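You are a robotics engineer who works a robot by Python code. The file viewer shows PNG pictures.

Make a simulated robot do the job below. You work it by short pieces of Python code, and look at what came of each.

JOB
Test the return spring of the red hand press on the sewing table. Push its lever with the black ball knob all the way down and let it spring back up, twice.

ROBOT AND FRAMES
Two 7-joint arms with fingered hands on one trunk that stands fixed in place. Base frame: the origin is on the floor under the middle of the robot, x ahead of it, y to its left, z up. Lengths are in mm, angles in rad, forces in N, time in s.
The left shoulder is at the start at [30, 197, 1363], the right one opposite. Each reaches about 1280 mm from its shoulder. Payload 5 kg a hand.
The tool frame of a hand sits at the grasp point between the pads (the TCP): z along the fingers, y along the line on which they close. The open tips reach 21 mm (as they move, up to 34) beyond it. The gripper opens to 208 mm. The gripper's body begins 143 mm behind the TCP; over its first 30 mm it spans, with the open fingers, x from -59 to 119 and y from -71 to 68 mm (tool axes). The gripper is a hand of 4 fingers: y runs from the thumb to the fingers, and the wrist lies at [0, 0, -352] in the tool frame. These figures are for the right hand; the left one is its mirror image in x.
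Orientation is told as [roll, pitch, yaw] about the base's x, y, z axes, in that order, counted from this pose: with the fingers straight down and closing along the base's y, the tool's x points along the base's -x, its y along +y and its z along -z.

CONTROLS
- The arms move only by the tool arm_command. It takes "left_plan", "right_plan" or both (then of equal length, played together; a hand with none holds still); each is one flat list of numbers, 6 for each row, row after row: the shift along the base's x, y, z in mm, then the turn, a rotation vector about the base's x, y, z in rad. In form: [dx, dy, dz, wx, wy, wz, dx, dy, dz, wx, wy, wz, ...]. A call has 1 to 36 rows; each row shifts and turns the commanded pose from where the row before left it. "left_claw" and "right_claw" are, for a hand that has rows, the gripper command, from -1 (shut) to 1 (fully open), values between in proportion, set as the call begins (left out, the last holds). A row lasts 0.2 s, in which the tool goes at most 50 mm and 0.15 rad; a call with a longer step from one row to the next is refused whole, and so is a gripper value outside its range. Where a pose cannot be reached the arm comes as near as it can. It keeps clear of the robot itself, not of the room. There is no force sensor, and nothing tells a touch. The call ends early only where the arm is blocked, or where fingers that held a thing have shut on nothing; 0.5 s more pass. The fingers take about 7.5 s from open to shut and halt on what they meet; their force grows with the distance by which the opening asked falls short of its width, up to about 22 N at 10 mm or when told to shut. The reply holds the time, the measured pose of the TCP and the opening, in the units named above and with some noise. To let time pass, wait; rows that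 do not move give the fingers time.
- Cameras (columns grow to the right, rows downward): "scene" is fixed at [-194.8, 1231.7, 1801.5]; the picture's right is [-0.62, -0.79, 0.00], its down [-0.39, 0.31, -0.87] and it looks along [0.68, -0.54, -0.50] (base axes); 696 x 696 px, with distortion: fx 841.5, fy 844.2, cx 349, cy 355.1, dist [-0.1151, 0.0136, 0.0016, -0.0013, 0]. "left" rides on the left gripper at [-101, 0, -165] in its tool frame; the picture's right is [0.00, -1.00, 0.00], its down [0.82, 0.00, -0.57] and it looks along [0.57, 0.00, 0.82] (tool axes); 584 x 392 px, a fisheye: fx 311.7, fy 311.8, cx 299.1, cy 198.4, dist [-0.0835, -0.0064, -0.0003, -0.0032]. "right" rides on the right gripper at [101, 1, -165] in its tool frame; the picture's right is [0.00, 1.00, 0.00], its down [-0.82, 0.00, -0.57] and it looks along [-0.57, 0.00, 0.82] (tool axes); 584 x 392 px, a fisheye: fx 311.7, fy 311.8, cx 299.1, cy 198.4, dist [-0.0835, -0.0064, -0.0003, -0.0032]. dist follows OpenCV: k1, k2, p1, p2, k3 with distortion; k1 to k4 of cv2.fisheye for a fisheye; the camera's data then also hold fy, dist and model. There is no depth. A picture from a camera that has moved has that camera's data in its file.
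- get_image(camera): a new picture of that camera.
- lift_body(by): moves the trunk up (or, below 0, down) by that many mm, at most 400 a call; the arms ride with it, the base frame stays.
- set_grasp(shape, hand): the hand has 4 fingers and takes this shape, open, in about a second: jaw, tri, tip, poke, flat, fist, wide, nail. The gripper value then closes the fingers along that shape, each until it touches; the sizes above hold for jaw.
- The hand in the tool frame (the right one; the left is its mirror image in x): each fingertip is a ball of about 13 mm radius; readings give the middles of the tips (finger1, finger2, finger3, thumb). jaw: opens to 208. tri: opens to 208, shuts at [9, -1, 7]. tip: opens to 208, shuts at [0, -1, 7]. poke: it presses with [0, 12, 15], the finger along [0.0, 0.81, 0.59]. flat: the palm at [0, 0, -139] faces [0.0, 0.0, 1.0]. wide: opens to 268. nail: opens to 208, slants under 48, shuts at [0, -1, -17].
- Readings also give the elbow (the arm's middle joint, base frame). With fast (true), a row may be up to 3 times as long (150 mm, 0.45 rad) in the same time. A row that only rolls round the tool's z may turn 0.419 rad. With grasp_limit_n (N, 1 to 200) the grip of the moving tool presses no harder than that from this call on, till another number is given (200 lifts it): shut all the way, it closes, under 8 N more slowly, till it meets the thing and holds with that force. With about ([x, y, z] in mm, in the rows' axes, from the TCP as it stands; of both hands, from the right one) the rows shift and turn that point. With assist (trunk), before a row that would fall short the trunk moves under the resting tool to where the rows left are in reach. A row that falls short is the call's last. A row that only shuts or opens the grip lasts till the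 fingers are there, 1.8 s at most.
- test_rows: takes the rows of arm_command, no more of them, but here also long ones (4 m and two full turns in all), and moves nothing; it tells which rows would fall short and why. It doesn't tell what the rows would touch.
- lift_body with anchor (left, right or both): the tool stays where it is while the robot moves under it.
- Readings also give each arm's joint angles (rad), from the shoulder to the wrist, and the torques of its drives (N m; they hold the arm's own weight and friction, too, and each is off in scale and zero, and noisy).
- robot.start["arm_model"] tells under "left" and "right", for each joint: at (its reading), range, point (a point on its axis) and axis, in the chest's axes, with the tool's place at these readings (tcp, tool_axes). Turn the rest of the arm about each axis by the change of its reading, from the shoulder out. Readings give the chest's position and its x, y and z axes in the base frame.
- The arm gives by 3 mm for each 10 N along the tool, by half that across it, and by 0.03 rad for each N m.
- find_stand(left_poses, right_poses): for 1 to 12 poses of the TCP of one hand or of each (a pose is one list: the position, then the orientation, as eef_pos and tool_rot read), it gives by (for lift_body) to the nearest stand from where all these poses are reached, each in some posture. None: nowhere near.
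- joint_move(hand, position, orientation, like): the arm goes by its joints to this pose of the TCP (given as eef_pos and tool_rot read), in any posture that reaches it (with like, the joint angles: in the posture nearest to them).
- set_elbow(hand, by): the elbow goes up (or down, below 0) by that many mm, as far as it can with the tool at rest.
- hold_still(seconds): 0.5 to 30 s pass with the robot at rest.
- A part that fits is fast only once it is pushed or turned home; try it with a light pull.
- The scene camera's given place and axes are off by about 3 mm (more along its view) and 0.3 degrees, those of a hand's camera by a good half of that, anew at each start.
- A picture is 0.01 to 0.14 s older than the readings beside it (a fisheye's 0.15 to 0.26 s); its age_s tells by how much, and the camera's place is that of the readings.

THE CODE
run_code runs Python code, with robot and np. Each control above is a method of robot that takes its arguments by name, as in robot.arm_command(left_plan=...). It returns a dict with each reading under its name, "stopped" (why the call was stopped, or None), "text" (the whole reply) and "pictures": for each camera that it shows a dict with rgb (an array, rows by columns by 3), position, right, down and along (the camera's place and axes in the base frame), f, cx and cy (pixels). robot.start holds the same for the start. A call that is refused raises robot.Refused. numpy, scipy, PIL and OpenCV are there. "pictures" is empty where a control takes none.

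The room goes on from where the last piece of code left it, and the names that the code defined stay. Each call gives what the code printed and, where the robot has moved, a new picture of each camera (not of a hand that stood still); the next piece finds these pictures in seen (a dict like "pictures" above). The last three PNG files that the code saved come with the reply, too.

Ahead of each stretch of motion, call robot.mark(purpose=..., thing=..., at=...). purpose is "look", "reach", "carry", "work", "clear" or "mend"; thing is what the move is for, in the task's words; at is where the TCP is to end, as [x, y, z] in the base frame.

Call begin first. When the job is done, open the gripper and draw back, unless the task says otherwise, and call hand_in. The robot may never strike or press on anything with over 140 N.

Request:
begin()

```text
The code runs in /workdir/runs/start0.
time: 0.0
left_eef_pos: [548.1, 613.1, 1294.6]
left_tool_rot: [0.004, 0.001, -0.001]
left_opening: 207.6
left_shape: jaw
left_fingertips: [[-36.8, 117.0, 8.4], [0.0, 117.4, 8.4], [38.0, 117.2, 8.5], [-0.6, -120.2, 6.1]]
left_joint angles: [0.25, 0.258, -0.37, 1.52, -0.201, 1.189, 1.028]
left_joint torques: [-6.01, -45.29, -1.3, -18.73, -0.76, -0.24, 0.04]
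left_elbow: [183.0, 403.5, 1769.2]
right_eef_pos: [715.1, 0.9, 1305.1]
right_tool_rot: [0.002, 0.001, 0.002]
right_opening: 208.1
right_shape: jaw
right_fingertips: [[37.1, 115.9, 8.7], [-0.3, 116.0, 8.7], [-36.6, 115.7, 8.6], [-0.2, -119.1, 5.9]]
right_joint angles: [-0.351, 0.658, 0.11, 1.353, -0.405, 1.314, -0.99]
right_joint torques: [-15.54, -44.3, 8.79, -20.18, 0.26, 0.5, 0.15]
right_elbow: [335.6, -210.8, 1733.6]
trunk travel left (down, up): [-215.0, 275.0]
chest position: [4.9, -13.0, 1363.5]
chest axes: [[1.0, -0.0002, -0.0036], [0.0002, 1.0, 0.0096], [0.0036, -0.0096, 0.9999]]
at 0 s; pictures: scene, right, left
```

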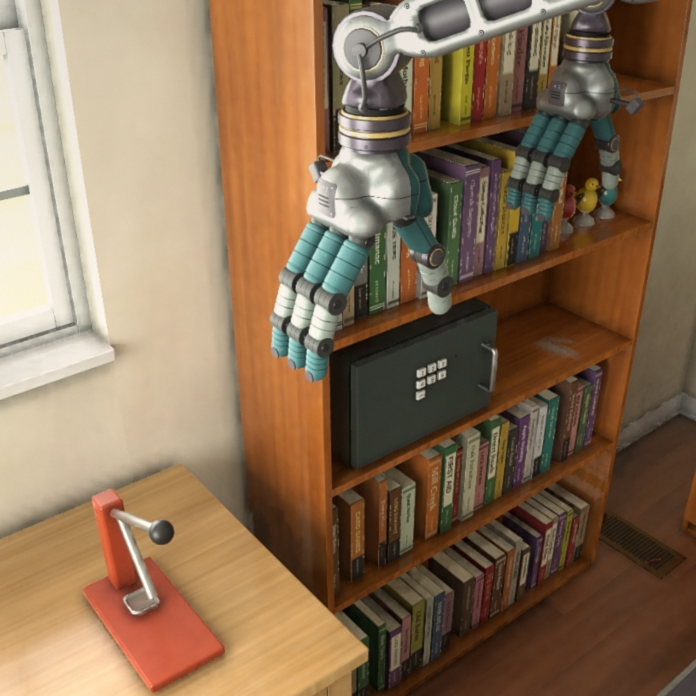

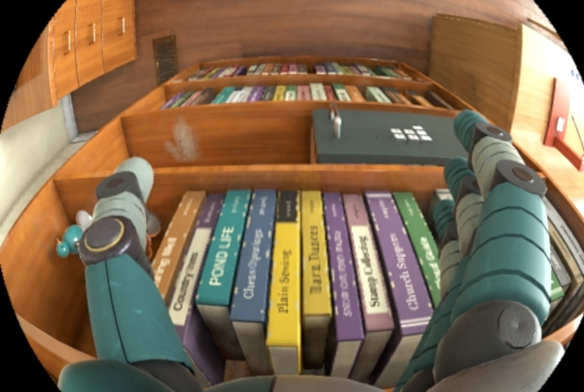

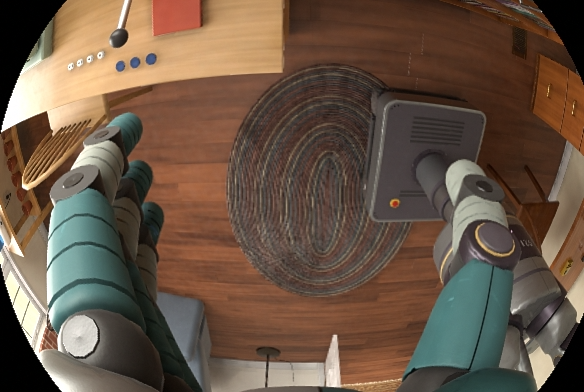

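```python
from PIL import Image
import cv2
S=robot.start
for k,v in S.items():
    if k not in('pictures','text'): print(k,v)
for c,p in S['pictures'].items():
    print(c,{k:v for k,v in p.items() if k!='rgb'})
def crop(p,box,s,name):
    im=Image.fromarray(np.asarray(p['rgb']).astype(np.uint8)).crop(box)
    im=im.resize((int(im.width*s),int(im.height*s)),Image.BICUBIC); im.save(name)
crop(S['pictures']['scene'],(60,470,260,696),5,'a.png')
crop(S['pictures']['left'],(40,0,300,110),5,'b.png')
crop(S['pictures']['right'],(484,20,584,200),6,'c.png')
```

```text
stopped None
time 0.0
left_eef_pos [548.1, 613.1, 1294.6]
left_tool_rot [0.004, 0.001, -0.001]
left_opening 207.6
left_shape jaw
left_fingertips [[-36.8, 117.0, 8.4], [0.0, 117.4, 8.4], [38.0, 117.2, 8.5], [-0.6, -120.2, 6.1]]
left_joint angles [0.25, 0.258, -0.37, 1.52, -0.201, 1.189, 1.028]
left_joint torques [-6.01, -45.29, -1.3, -18.73, -0.76, -0.24, 0.04]
left_elbow [183.0, 403.5, 1769.2]
right_eef_pos [715.1, 0.9, 1305.1]
right_tool_rot [0.002, 0.001, 0.002]
right_opening 208.1
right_shape jaw
right_fingertips [[37.1, 115.9, 8.7], [-0.3, 116.0, 8.7], [-36.6, 115.7, 8.6], [-0.2, -119.1, 5.9]]
right_joint angles [-0.351, 0.658, 0.11, 1.353, -0.405, 1.314, -0.99]
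right_joint torques [-15.54, -44.3, 8.79, -20.18, 0.26, 0.5, 0.15]
right_elbow [335.6, -210.8, 1733.6]
trunk travel left (down, up) [-215.0, 275.0]
chest position [4.9, -13.0, 1363.5]
chest axes [[1.0, -0.0002, -0.0036], [0.0002, 1.0, 0.0096], [0.0036, -0.0096, 0.9999]]
arm_model {'left': {'at': [0.24993, 0.25779, -0.36931, 1.51931, -0.20141, 1.18892, 1.0287], 'range': [[-2.25147, 2.25147], [-1.46608, 2.05949], [-2.56563, 2.56563], [0.03491, 2.56563], [-2.86234, 2.86234], [-2.00713, 2.00713], [-3.00197, 3.00197]], 'point': [[25.7, 147.3, -169.3], [25.1, 209.9, -2.7], [60.1, 267.2, 124.2], [175.7, 420.4, 402.0], [297.1, 503.4, 387.9], [536.6, 645.2, 275.2], [537.1, 644.0, 205.2]], 'axis': [[-0.0034, 0.3519, 0.936], [-0.2461, 0.907, -0.3419], [-0.2439, -0.3993, -0.8838], [-0.5681, 0.7974, -0.2035], [-0.7975, -0.4724, 0.3753], [-0.516, 0.8564, -0.0185], [-0.0071, 0.0173, 0.9998]], 'slides': [False, False, False, False, False, False, False], 'tcp': [539.1, 639.1, -76.9], 'tool_axes': [[-1.0, -0.0002, -0.0071], [-0.0001, 0.9999, -0.0173], [0.0071, -0.0173, -0.9998]]}, 'right': {'at': [-0.35064, 0.65869, 0.10943, 1.35228, -0.40527, 1.31336, -0.9889], 'range': [[-2.25147, 2.25147], [-1.46608, 2.05949], [-2.56563, 2.56563], [0.03491, 2.56563], [-2.86234, 2.86234], [-2.00713, 2.00713], [-3.00197, 3.00197]], 'point': [[25.7, -124.4, -166.7], [25.1, -183.8, 1.1], [107.2, -193.3, 118.5], [329.0, -191.4, 373.1], [460.9, -124.9, 375.1], [704.0, 33.4, 297.4], [704.5, 32.1, 227.4]], 'axis': [[0.0034, 0.3339, -0.9426], [-0.3447, 0.8852, 0.3123], [0.5719, -0.0658, 0.8177], [-0.424, 0.8296, 0.3633], [0.8096, 0.527, -0.2587], [-0.5497, 0.8352, -0.019], [0.0068, -0.0182, -0.9998]], 'slides': [False, False, False, False, False, False, False], 'tcp': [706.4, 27.0, -54.7], 'tool_axes': [[-1.0,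 -0.0003, -0.0068], [-0.0002, 0.9998, -0.0182], [0.0068, -0.0182, -0.9998]]}}
scene {'position': array([-194.8, 1231.7, 1801.5]), 'right': array([-0.6175, -0.7866,  0.    ]), 'down': array([-0.3921,  0.3078, -0.8669]), 'along': array([ 0.6819, -0.5353, -0.4984]), 'f': 841.5, 'cx': 349.0, 'cy': 355.1, 'fy': 844.2, 'dist': array([-0.1151,  0.0136,  0.0016, -0.0013,  0.    ]), 'model': 'radial', 'age_s': 0.017}
right {'position': array([6.1480e+02, 1.0000e+00, 1.4707e+03]), 'right': array([0.0045, 1.    , 0.0015]), 'down': array([ 0.8208, -0.0046,  0.5713]), 'along': array([ 0.5713, -0.0013, -0.8208]), 'f': 311.7, 'cx': 299.1, 'cy': 198.4, 'fy': 311.8, 'dist': array([-0.0835, -0.0064, -0.0003, -0.0032]), 'model': 'fisheye', 'age_s': 0.24}
left {'position': array([ 648.9,  614.5, 1461.6]), 'right': array([ 0.0045, -1.    , -0.0024]), 'down': array([-0.82  , -0.0051,  0.5723]), 'along': array([-5.723e-01, -6.000e-04, -8.201e-01]), 'f': 311.7, 'cx': 299.1, 'cy': 198.4, 'fy': 311.8, 'dist': array([-0.0835, -0.0064, -0.0003, -0.0032]), 'model': 'fisheye', 'age_s': 0.181}
at 0 s; pictures: a.png, b.png, c.png
```

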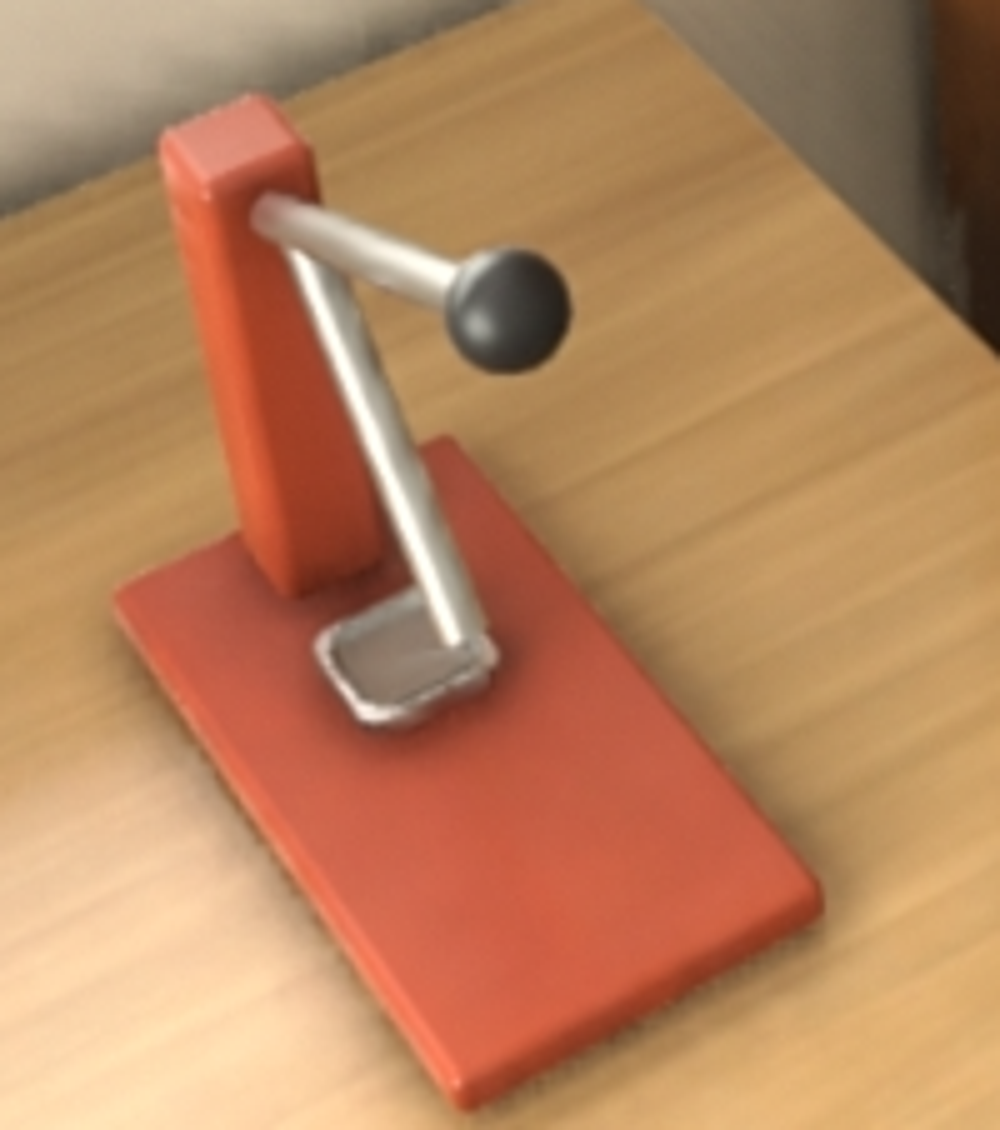

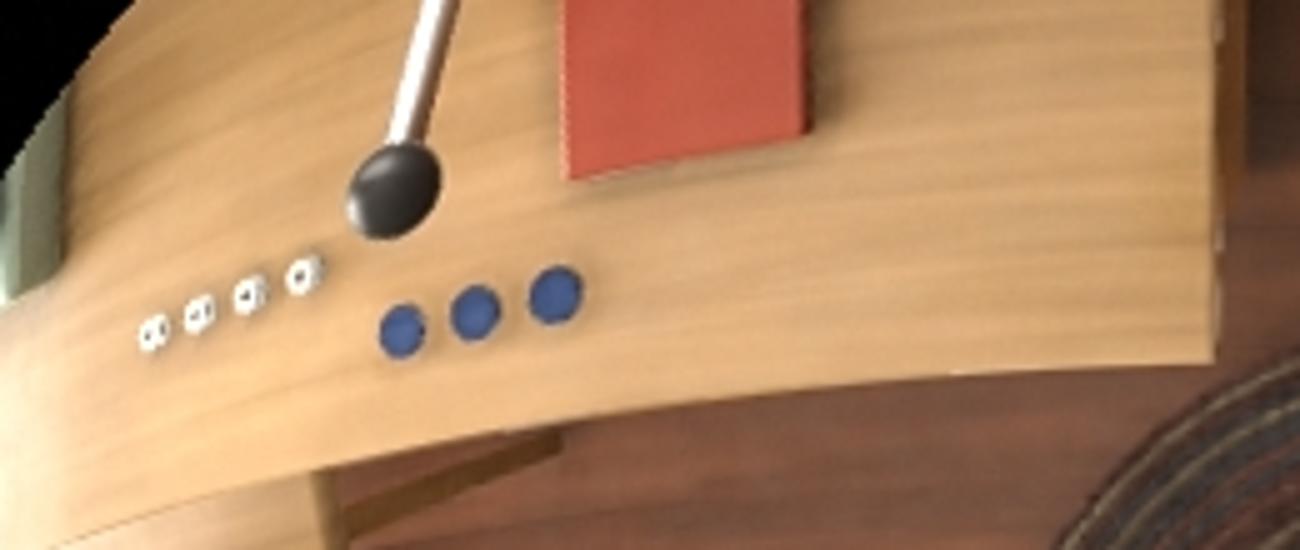

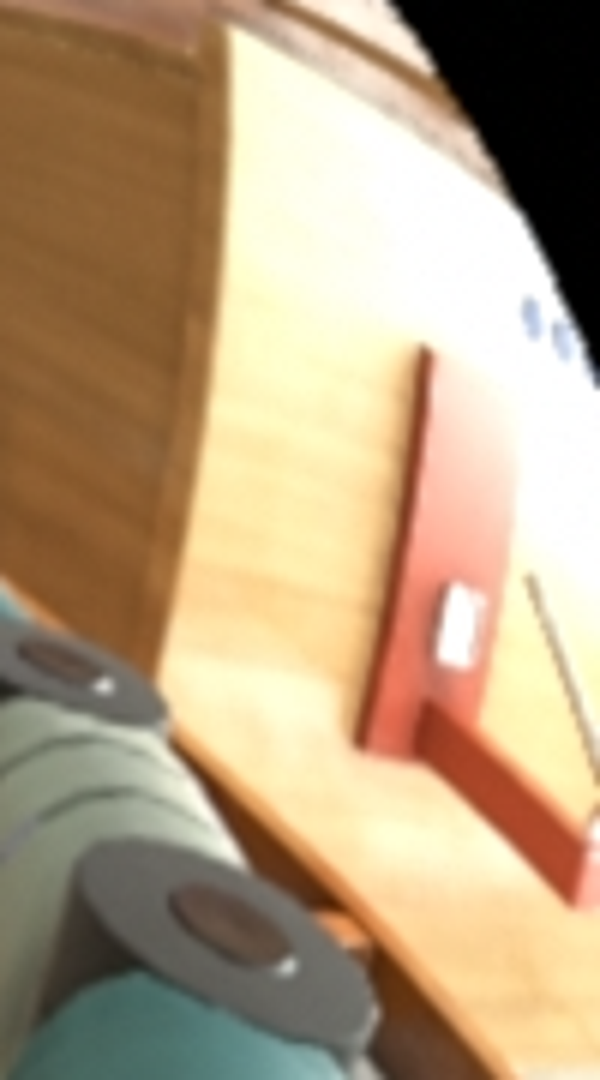

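```python
def K(p): return np.array([[p['f'],0,p['cx']],[0,p['fy'],p['cy']],[0,0,1.]])
def Rm(p): return np.array([p['right'],p['down'],p['along']]).T
def ray(p,uv):
    pt=np.array([[uv]],float)
    if p['model']=='fisheye': n=cv2.fisheye.undistortPoints(pt,K(p),np.array(p['dist']))[0,0]
    else: n=cv2.undistortPoints(pt,K(p),np.array(p['dist']))[0,0]
    d=Rm(p)@np.array([n[0],n[1],1]); return np.array(p['position']),d/np.linalg.norm(d)
def proj(p,X):
    X=np.atleast_2d(np.array(X,float)); c=(X-p['position'])@Rm(p)
    if p['model']=='fisheye': return cv2.fisheye.projectPoints(c[None],np.zeros(3),np.zeros(3),K(p),np.array(p['dist']))[0][0]
    return cv2.projectPoints(c,np.zeros(3),np.zeros(3),K(p),np.array(p['dist']))[0][:,0]
def tri(*rs):
    A=np.zeros((3,3));b=np.zeros(3)
    for o,d in rs:
        M=np.eye(3)-np.outer(d,d);A+=M;b+=M@o
    X=np.linalg.solve(A,b)
    return X.round(1),[round(float(np.linalg.norm(np.cross(X-o,d))),1) for o,d in rs]
def onpl(r,ax,v):
    o,d=r; return (o+d*(v-o[ax])/d[ax]).round(1)
P=S['pictures']; sc,le,ri=P['scene'],P['left'],P['right']
s=lambda x,y: ray(sc,(60+x/5-.5,470+y/5-.5))
l=lambda x,y: ray(le,(40+x/5-.5,y/5-.5))
r=lambda x,y: ray(ri,(484+x/6-.5,20+y/6-.5))
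print('ball',tri(s(509,311),l(394,190)))
print('FR',tri(s(818,885),l(803,130),r(428,346)))
print('FL',tri(s(460,1085),l(568,180)))
print('BR',tri(s(447,436),r(368,750)))
print('table corner',tri(ray(sc,(367,651)),l(1213,362),r(228,25)))
print('table back corner',tri(ray(sc,(181,464)),r(160,705)))
print('rod end',tri(s(465,635),r(530,577)))
print('anvil',tri(s(405,655),r(465,622)))
print('col top',tri(s(310,150),r(592,845)))
```

```text
ball (array([ 651.7,  899.4, 1024.7]), [4.5, 4.5])
FR (array([634.1, 836.3, 763.3]), [4.4, 7.0, 3.1])
FL (array([633.4, 961.6, 765.4]), [5.1, 5.1])
BR (array([882.5, 835. , 768.3]), [2.4, 2.4])
table corner (array([501.9, 652.9, 743.9]), [3.6, 3.9, 1.2])
table back corner (array([933.2, 676.6, 804.4]), [72.5, 72.5])
rod end (array([729.3, 896.7, 834.5]), [2.0, 2.0])
anvil (array([784.2, 897.9, 780.6]), [1.7, 1.7])
col top (array([836.2, 880.4, 949.9]), [1.6, 1.6])
at 0 s; pictures: none, as the robot has not moved
```

```python
def avg(cam,n=8):
    ims=[]
    for i in range(n):
        g=robot.get_image(camera=cam); p=g['pictures'][cam]; ims.append(np.asarray(p['rgb'],float))
    p=dict(p); p['rgb']=np.mean(ims,0); return p
sc0=avg('scene'); ri0=avg('right',4); le0=avg('left',4)
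crop(sc0,(80,480,190,625),8,'a.png')
crop(ri0,(530,70,584,190),9,'c.png')
for n,(x,y) in dict(ball=(509,311),rod_at_col=(262,212),rod_mid=(360,250),rod_near_ball=(448,285),ram_top=(318,268),ram_mid=(390,450),ram_end=(465,635),coltop_c=(236,137),anvil=(405,655),colfoot=(338,583)).items():
    print(n,onpl(s(x,y),1,899),onpl(s(x,y),1,896))
for n,(x,y) in dict(a=(163,135),b=(257,95),c=(308,148),d=(208,190)).items(): print(n,onpl(s(x,y),2,950))
for n,(x,y) in dict(BL=(115,592),BR=(447,436),FR=(818,885),FL=(460,1085),cf1=(293,597),cf2=(383,563),cf3=(243,537)).items(): print(n,onpl(s(x,y),2,765))
```

```text
ball [ 642.5  899.  1028.6] [ 650.1  896.  1021.6]
rod_at_col [835.2 899.  933.1] [844.5 896.  925.3]
rod_mid [751.5 899.  975.2] [760.  896.  967.7]
rod_near_ball [ 684.7  899.  1008.3] [ 692.6  896.  1001.2]
ram_top [791.9 899.  940.1] [800.8 896.  932.4]
ram_mid [756.7 899.  891.1] [765.3 896.  882.9]
ram_end [719.8 899.  841.7] [728.1 896.  833.1]
coltop_c [846.6 899.  956. ] [856.  896.  948.3]
anvil [778.2 899.  784.5] [786.9 896.  775.4]
colfoot [831.3 899.  774.3] [840.6 896.  765. ]
a [869.1 915.  950. ]
b [869.5 882.3 950. ]
c [835.  880.6 950. ]
d [835.2 914.6 950. ]
BL [882.5 959.  765. ]
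BR [882.7 833.6 765. ]
FR [630.1 833.4 765. ]
FL [629.1 958.4 765. ]
cf1 [843.8 911.1 765. ]
cf2 [839.9 879.5 765. ]
cf3 [880.3 912.8 765. ]
at 0 s; pictures: a.png, c.png
```

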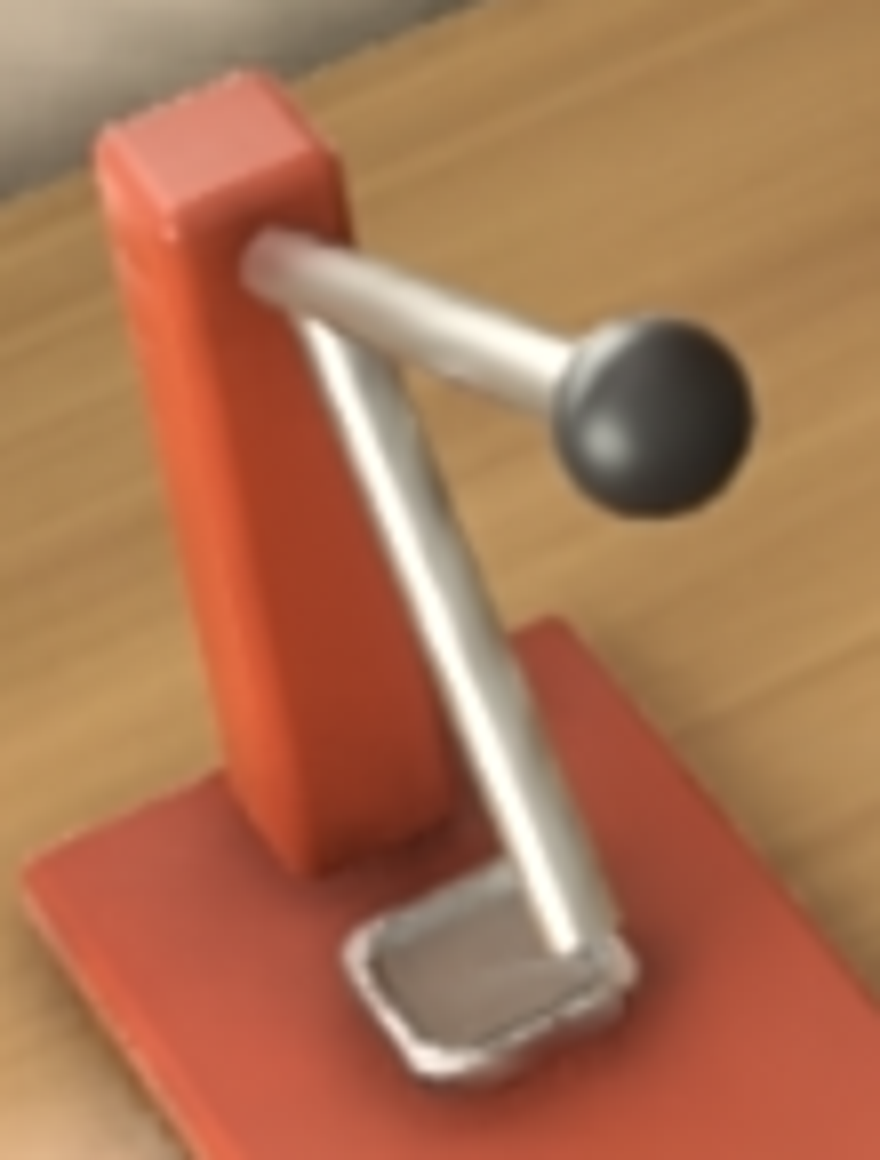

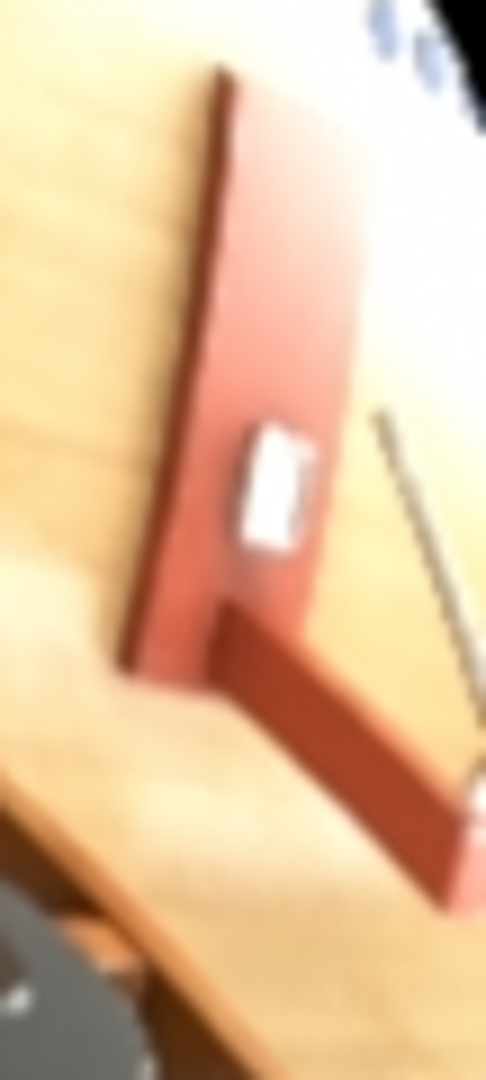

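```python
robot.mark(purpose="reach",thing="black ball knob of the hand press lever",at=[655,890,1085])
o=robot.set_grasp(shape='fist',hand='left')
print(o['text'])
sc1=avg('scene',4)
crop(sc1,(260,130,470,390),4,'a.png')
```

```text
time: 1.6
left_eef_pos: [548.0, 613.6, 1294.5]
left_tool_rot: [0.002, 0.001, -0.001]
left_opening: 0.0
left_shape: fist
left_fingertips: [[-37.4, -66.5, -150.8], [0.5, 2.5, 13.9], [37.0, -67.4, -154.6], [0.0, -13.3, 0.4]]
left_joint angles: [0.251, 0.258, -0.37, 1.517, -0.199, 1.19, 1.026]
left_joint torques: [-5.12, -44.64, -1.0, -18.16, -0.34, -0.07, 0.1]
left_elbow: [182.7, 404.0, 1767.3]
right_eef_pos: [714.7, 0.7, 1305.2]
right_tool_rot: [0.002, 0.002, 0.002]
right_opening: 208.1
right_shape: jaw
right_fingertips: [[37.1, 115.9, 8.7], [-0.3, 116.0, 8.7], [-36.6, 115.7, 8.6], [-0.2, -119.1, 5.9]]
right_joint angles: [-0.349, 0.658, 0.11, 1.353, -0.405, 1.312, -0.99]
right_joint torques: [-16.0, -44.45, 8.72, -19.59, 0.12, 0.49, 0.18]
right_elbow: [335.0, -206.4, 1732.6]
trunk travel left (down, up): [-215.0, 275.0]
chest position: [4.3, -12.9, 1363.3]
chest axes: [[1.0, 0.0, -0.0036], [0.0, 1.0, 0.0096], [0.0036, -0.0096, 0.9999]]
at 2 s; pictures: scene, left, a.png
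```

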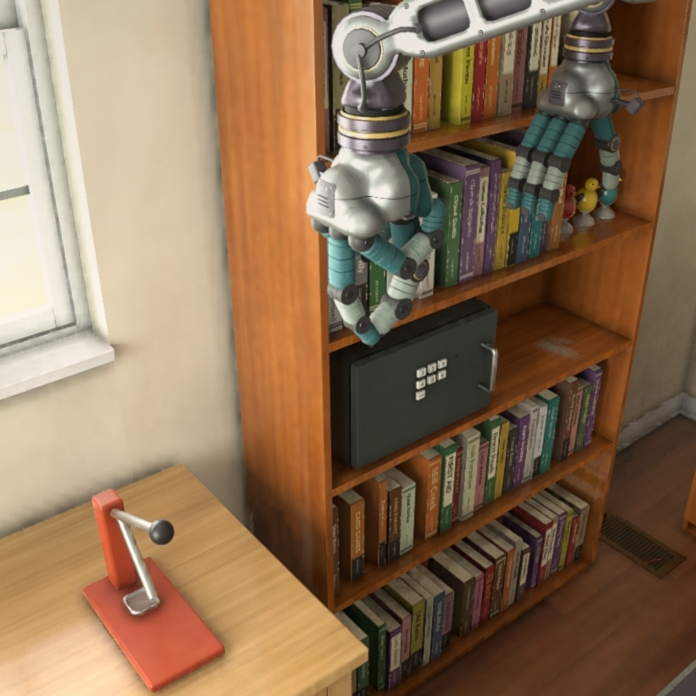

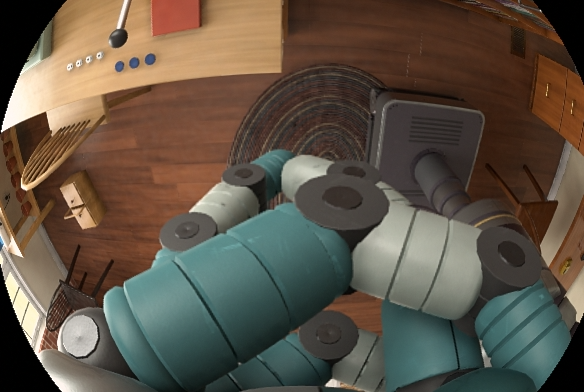

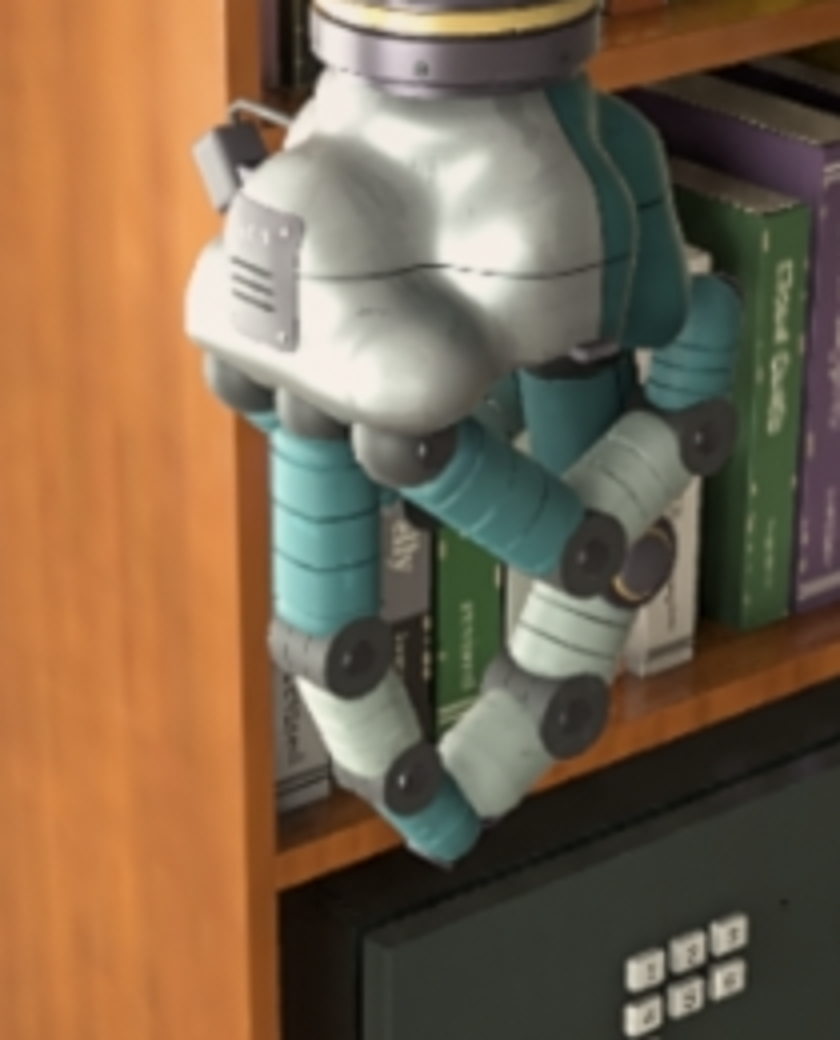

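```python
from scipy.spatial.transform import Rotation as Rot
R0=np.diag([-1.,1,-1])
def Rtool(rpy): return Rot.from_euler('xyz',rpy).as_matrix()@R0
def rpy_of(R): return Rot.from_matrix(R@R0).as_euler('xyz')
def mkR(yaw,lean,tilt):
    lean=np.array([*lean,0.]);lean/=np.linalg.norm(lean)
    ax=np.cross([0,0,1.],lean)
    return Rot.from_rotvec(ax*np.radians(tilt)).as_matrix()@Rtool([0,0,np.radians(yaw)])
piv=np.array([860,897,918.]);L=234
ball=lambda a: piv+L*np.array([-np.cos(np.radians(a)),0,np.sin(np.radians(a))])
caps=[]
for x in(-37,0,37):
    pts=[(x,50,-145),(x,58,-70),(x,36,-24),(x,13,8)]
    caps+=[(np.array(a,float),np.array(b,float),14) for a,b in zip(pts,pts[1:])]
pts=[(0,-50,-145),(0,-60,-75),(0,-45,-25),(0,-15,6)]
caps+=[(np.array(a,float),np.array(b,float),15) for a,b in zip(pts,pts[1:])]
caps.append((np.array([0,0,-170.]),np.array([0,0,-350.]),62))
def clear(cam,X,p,R):
    t=np.linspace(0,1,1500)[:,None]; Q=((X+(cam-X)*t)-p)@R; m=1e9
    for a,b,r_ in caps:
        u=np.clip((Q-a)@(b-a)/((b-a)@(b-a)),0,1)[:,None]; m=min(m,np.linalg.norm(Q-a-u*(b-a),axis=1).min()-r_)
    return round(m,1)
anv=np.array([787,897,780.])
for name,R,seat in(('yaw0',mkR(0,(-.8,-.6),18),np.array([18.5,0,27])),('yaw-90',mkR(-90,(-.5,-.85),18),np.array([-18.5,0,27])),('yaw-90b',mkR(-90,(-.25,-.95),18),np.array([-18.5,0,27]))):
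    pe=ball(-6)-R@seat; pt=ball(26.5)-R@seat+[0,0,35]
    cam=pe+R@[-101,0,-165]
    print(name,rpy_of(R).round(3),pt.round(),pe.round())
    print(' scene: anvil',clear(sc['position'],anv,pe,R),'ball',clear(sc['position'],ball(-6),pe,R),' hand: anvil',clear(cam,anv,pe,R),'ball',clear(cam,ball(-6),pe,R),'pivot',clear(cam,piv,pe,R))
    w=Rot.from_matrix(R@Rtool(o['left_tool_rot']).T).as_rotvec()
    print(robot.test_rows(left_plan=[*map(float,pt-o['left_eef_pos']),*map(float,w),*map(float,pe-pt-[0,0,25]),0,0,0])['text'])
```

```text
yaw0 [ 0.193 -0.25  -0.024] [ 662.  892. 1088.] [639. 892. 924.]
 scene: anvil 15.1 ball -9.4  hand: anvil 39.1 ball 0.2 pivot 39.1
every row is in reach
left fingertips at the last pose, as now bent (base frame): [[638.0, 800.0, 1040.0], [641.0, 898.0, 886.0], [565.0, 800.0, 1024.0], [638.0, 880.0, 897.0]]
yaw-90 [ 0.163  0.27  -1.549] [ 646.  908. 1088.] [623. 908. 924.]
 scene: anvil -10.4 ball -14.3  hand: anvil 32.1 ball 2.1 pivot 27.8
every row is in reach
left fingertips at the last pose, as now bent (base frame): [[534.0, 835.0, 1023.0], [626.0, 913.0, 886.0], [531.0, 906.0, 1045.0], [609.0, 909.0, 897.0]]
yaw-90b [ 0.083  0.303 -1.558] [ 648.  907. 1089.] [625. 907. 925.]
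 scene: anvil -10.3 ball -12.3  hand: anvil 33.2 ball 2.1 pivot 27.2
every row is in reach
left fingertips at the last pose, as now bent (base frame): [[547.0, 829.0, 1027.0], [627.0, 912.0, 887.0], [545.0, 899.0, 1052.0], [611.0, 908.0, 899.0]]
at 2 s; pictures: scene
```

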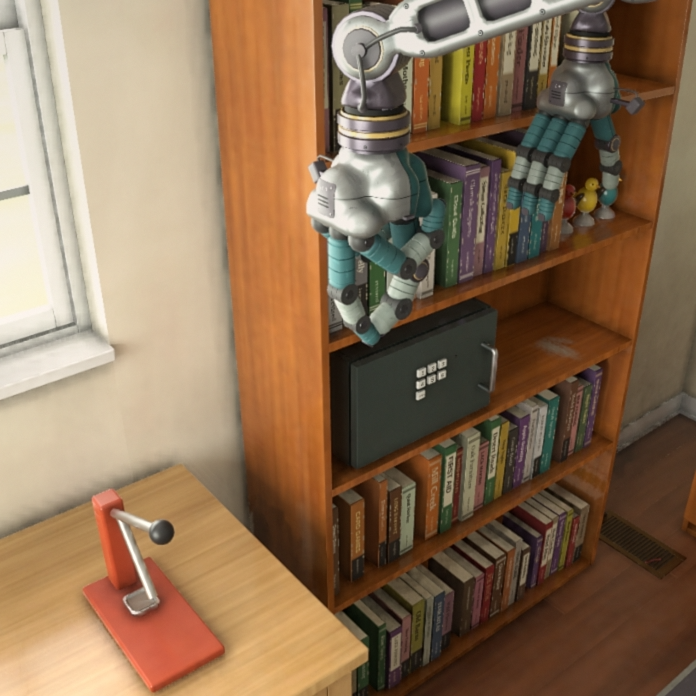

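```python
Rp=mkR(0,(-.8,-.6),18); seat=np.array([18.5,0,27])
pt=ball(26.5)-Rp@seat+[0,0,35]
robot.mark(purpose="mend",thing="left hand's fingers, which did not close to a fist",at=o['left_eef_pos'])
o=robot.set_grasp(shape='jaw',hand='left')
print(o['left_fingertips'],o['left_opening'])
assert o['left_opening']>150
robot.mark(purpose="reach",thing="black ball knob of the hand press lever",at=pt.round().tolist())
def ease(n):
    t=np.linspace(0,1,n+1); return t*t*(3-2*t)
d=np.r_[pt-np.array(o['left_eef_pos']),Rot.from_matrix(Rp@Rtool(o['left_tool_rot']).T).as_rotvec()]
rows=np.diff(ease(34))[:,None]*d
o=robot.arm_command(left_plan=rows.ravel().tolist(),left_claw=-1)
print(o['text']); cmd=pt.copy()
sc2=avg('scene',6); le2=avg('left',4)
crop(sc2,(80,440,240,630),6,'a.png')
crop(le2,(180,0,420,260),4,'b.png')
```

```text
[[-37.0, 101.9, 14.4], [0.4, 98.4, 19.1], [36.8, 88.3, 17.4], [0.3, -119.1, 6.9]] 207.6
time: 10.6
left_eef_pos: [661.9, 891.3, 1088.1]
left_tool_rot: [0.184, -0.245, -0.028]
left_opening: 0.2
left_shape: jaw
left_fingertips: [[-36.9, 9.1, 8.5], [-0.5, 10.8, 9.3], [36.8, 9.7, 7.8], [0.1, -18.1, 6.1]]
left_joint angles: [0.691, 0.759, -0.274, 1.031, 0.065, 0.808, 0.654]
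left_joint torques: [-7.14, -72.34, -3.9, -21.02, -0.21, -1.61, 0.05]
left_elbow: [300.0, 529.1, 1579.5]
right_eef_pos: [714.8, 0.8, 1305.2]
right_tool_rot: [0.002, 0.002, 0.002]
right_opening: 208.1
right_shape: jaw
right_fingertips: [[37.1, 115.9, 8.7], [-0.3, 116.0, 8.7], [-36.6, 115.7, 8.6], [-0.2, -119.1, 5.9]]
right_joint angles: [-0.347, 0.656, 0.11, 1.354, -0.403, 1.312, -0.991]
right_joint torques: [-15.88, -44.8, 8.39, -19.96, 0.22, 0.72, 0.21]
right_elbow: [335.4, -210.7, 1729.8]
left joints allow a turn about the tool's z of: [4.189, -2.618]
trunk travel left (down, up): [-215.0, 275.0]
chest position: [5.5, -12.3, 1363.8]
chest axes: [[1.0, 0.0, -0.0038], [0.0, 1.0, 0.0089], [0.0038, -0.0089, 1.0]]
at 11 s; pictures: scene, left, a.png, b.png
```

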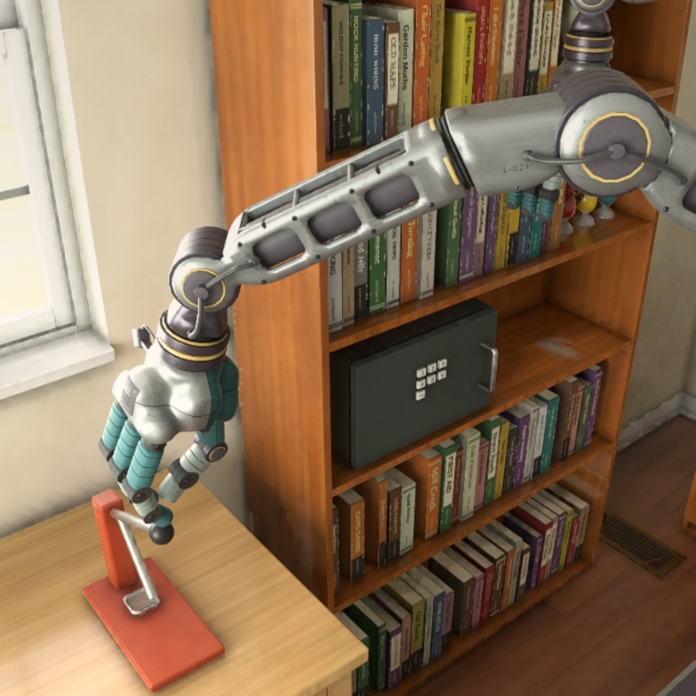

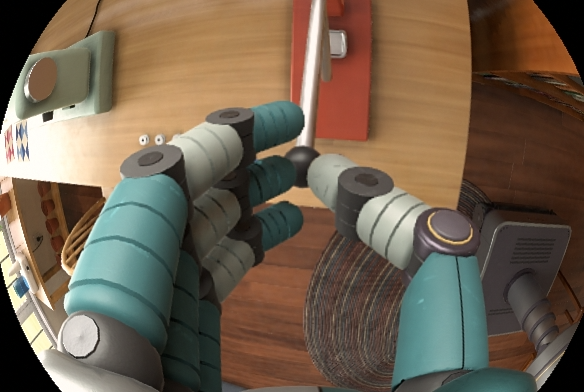

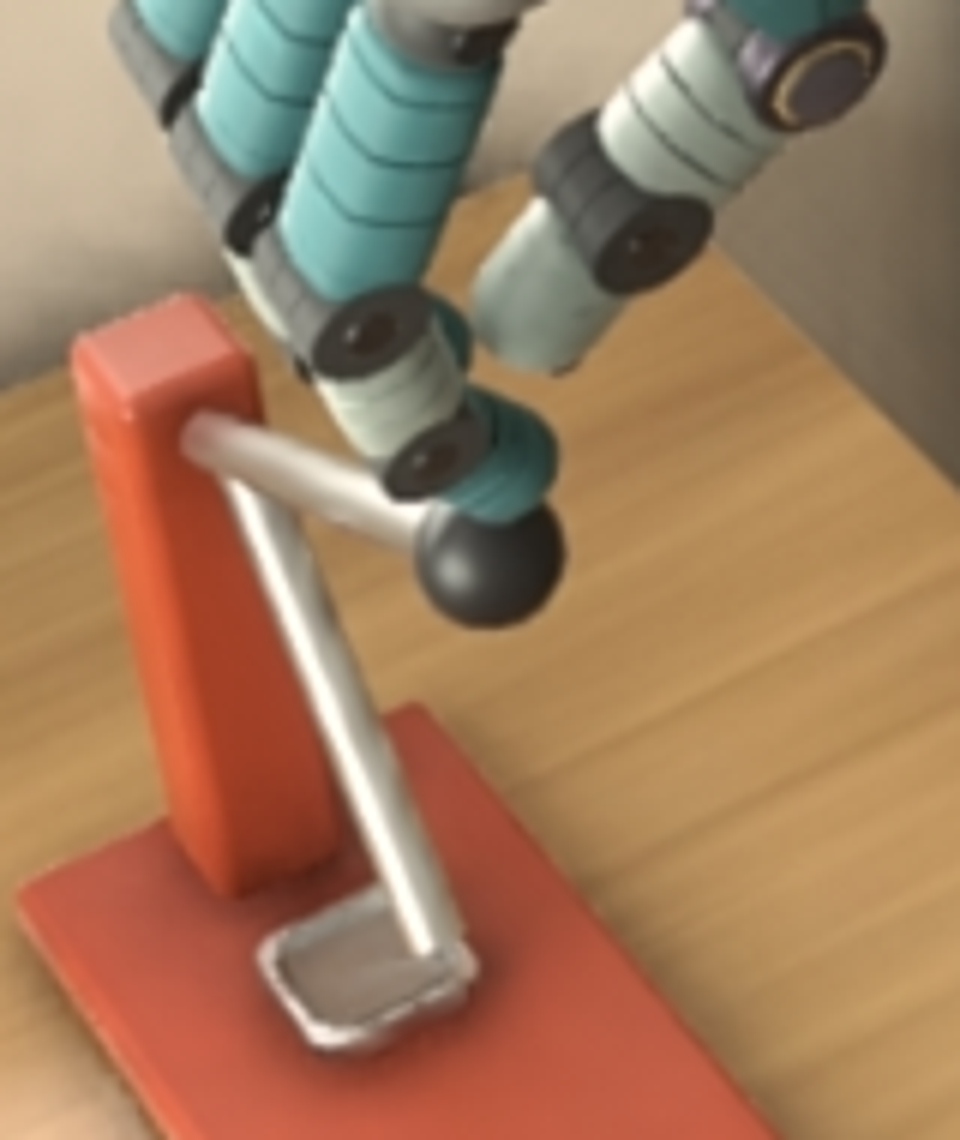

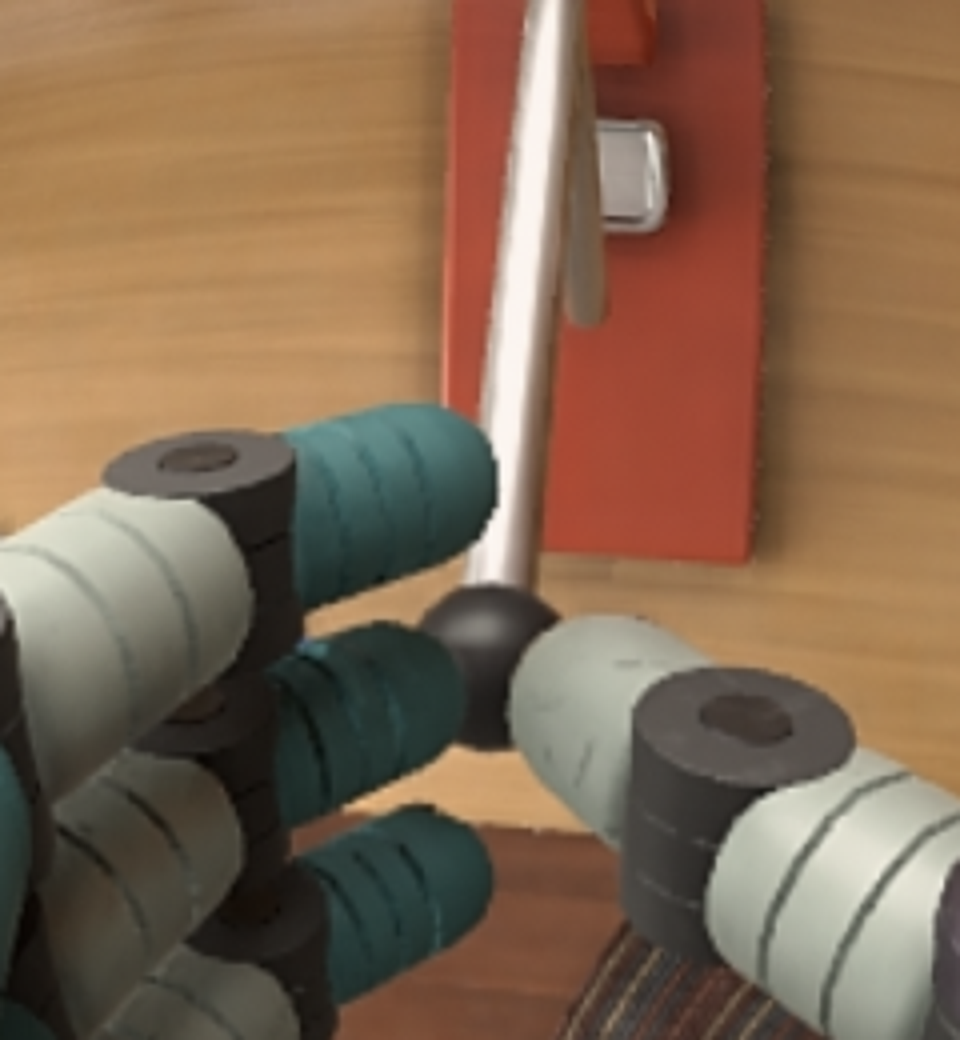

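```python
l2=lambda x,y: ray(le2,(180+x/4-.5,y/4-.5))
g=robot.get_image(camera='left'); print({k:v for k,v in g.items() if k.startswith('left')})
print('ball',tri(l2(491,667),l(394,190)),tri(l2(491,667),s(509,311)))
a=np.arccos(l2(491,583)[1]@l2(491,751)[1])/2; print('ang',a,[ (rr,(l2(491,667)[0]+l2(491,667)[1]*rr/np.sin(a)).round(1)) for rr in(16,17,17.5,18)])
print('FR',tri(l2(748,560),l(803,130)),tri(l2(748,560),s(818,885)))
print('ram end',tri(l2(585,308),s(465,635)),tri(l2(585,308),r(530,577)))
print('anvil',tri(l2(612,176),s(405,655)),tri(l2(612,176),r(465,622)))
print('col foot',tri(l2(645,64),s(383,563)))
p=np.array(o['left_eef_pos']);R=Rtool(o['left_tool_rot'])
for t in o['left_fingertips']:
    X=p+R@t; print(X.round(1),((proj(le2,X)[0]-[180,0]+.5)*4).round(),((proj(sc2,X)[0]-[80,440]+.5)*6).round())
```

```text
{}
ball (array([ 654.5,  897.1, 1034.3]), [0.1, 0.1]) (array([ 650.6,  897.6, 1021.8]), [1.7, 1.7])
ang 0.06755629739262081 [(16, array([ 657.3,  895.5, 1044.1])), (17, array([ 653.5,  897.8, 1030. ])), (17.5, array([ 651.6,  898.9, 1022.9])), (18, array([ 649.7,  900.1, 1015.9]))]
FR (array([639. , 836.2, 779.3]), [0.5, 0.5]) (array([634.6, 833.5, 760. ]), [2.1, 2.1])
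ram end (array([732.9, 897.4, 829.6]), [3.0, 3.0]) (array([732.6, 899.9, 833.8]), [1.5, 1.5])
anvil (array([793.1, 895.1, 769.6]), [1.2, 1.2]) (array([788.1, 895.3, 784.4]), [3.3, 3.3])
col foot (array([845.9, 880.8, 761. ]), [3.3, 3.3])
[ 699.6  900.7 1090.6] [410. 468.] [336. 215.]
[ 664.5  903.6 1081.3] [404. 678.] [399. 330.]
[ 627.9  903.2 1073.5] [416. 866.] [480. 441.]
[ 663.6  874.6 1079. ] [584. 692.] [518. 290.]
at 11 s; pictures: none, as the robot has not moved
```

```python
piv=np.array([863,897.2,921.]);L=235.7;a0=26.7
seat=np.array([18.2,-2.5,27])
tcp=lambda a: ball(a)-Rp@seat
def go(pts,**k):
    global cmd,o
    pts=np.array(pts); d=np.diff(np.vstack([cmd,pts]),axis=0)
    o=robot.arm_command(left_plan=np.c_[d,np.zeros_like(d)].ravel().tolist(),**k); cmd=pts[-1].copy()
    print('stopped',o['stopped'],'t',o['time'],'cmd',cmd.round(1),'pos',o['left_eef_pos'],o['left_tool_rot']); print(o['left_fingertips'],o['left_opening']); print(o['left_joint torques'],o['left_joint angles'])
robot.mark(purpose="work",thing="hand press lever with the black ball knob",at=tcp(-6).round().tolist())
pts=[cmd+(tcp(a0)-cmd)*f for f in(.15,.42,.72,1)]
pts[0][1]=cmd[1]+(tcp(a0)[1]-cmd[1])*.4; pts[1][1]=cmd[1]+(tcp(a0)[1]-cmd[1])*.85; pts[2][1]=tcp(a0)[1]
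pts+=[tcp(a) for a in np.linspace(a0,1,12)[1:]]
go(pts)
sc3=avg('scene',6); le3=avg('left',4)
crop(sc3,(80,480,240,660),6,'a.png')
crop(le3,(180,0,420,260),4,'b.png')
ri3=avg('right',4);crop(ri3,(530,70,584,190),8,'c.png')
```

```text
stopped None t 14.1 cmd [638.2 894.2 955.8] pos [635.9, 896.2, 960.5] [0.193, -0.256, -0.029]
[[-36.7, 5.3, 7.5], [-0.5, 10.8, 9.3], [37.4, 5.1, 7.8], [-0.3, -13.9, 6.2]] 0.2
[-5.83, -63.0, -3.0, -14.49, -0.11, -0.47, -0.02] [0.77, 0.867, -0.234, 1.107, 0.099, 0.604, 0.585]
at 14 s; pictures: scene, left, a.png, b.png, c.png
```

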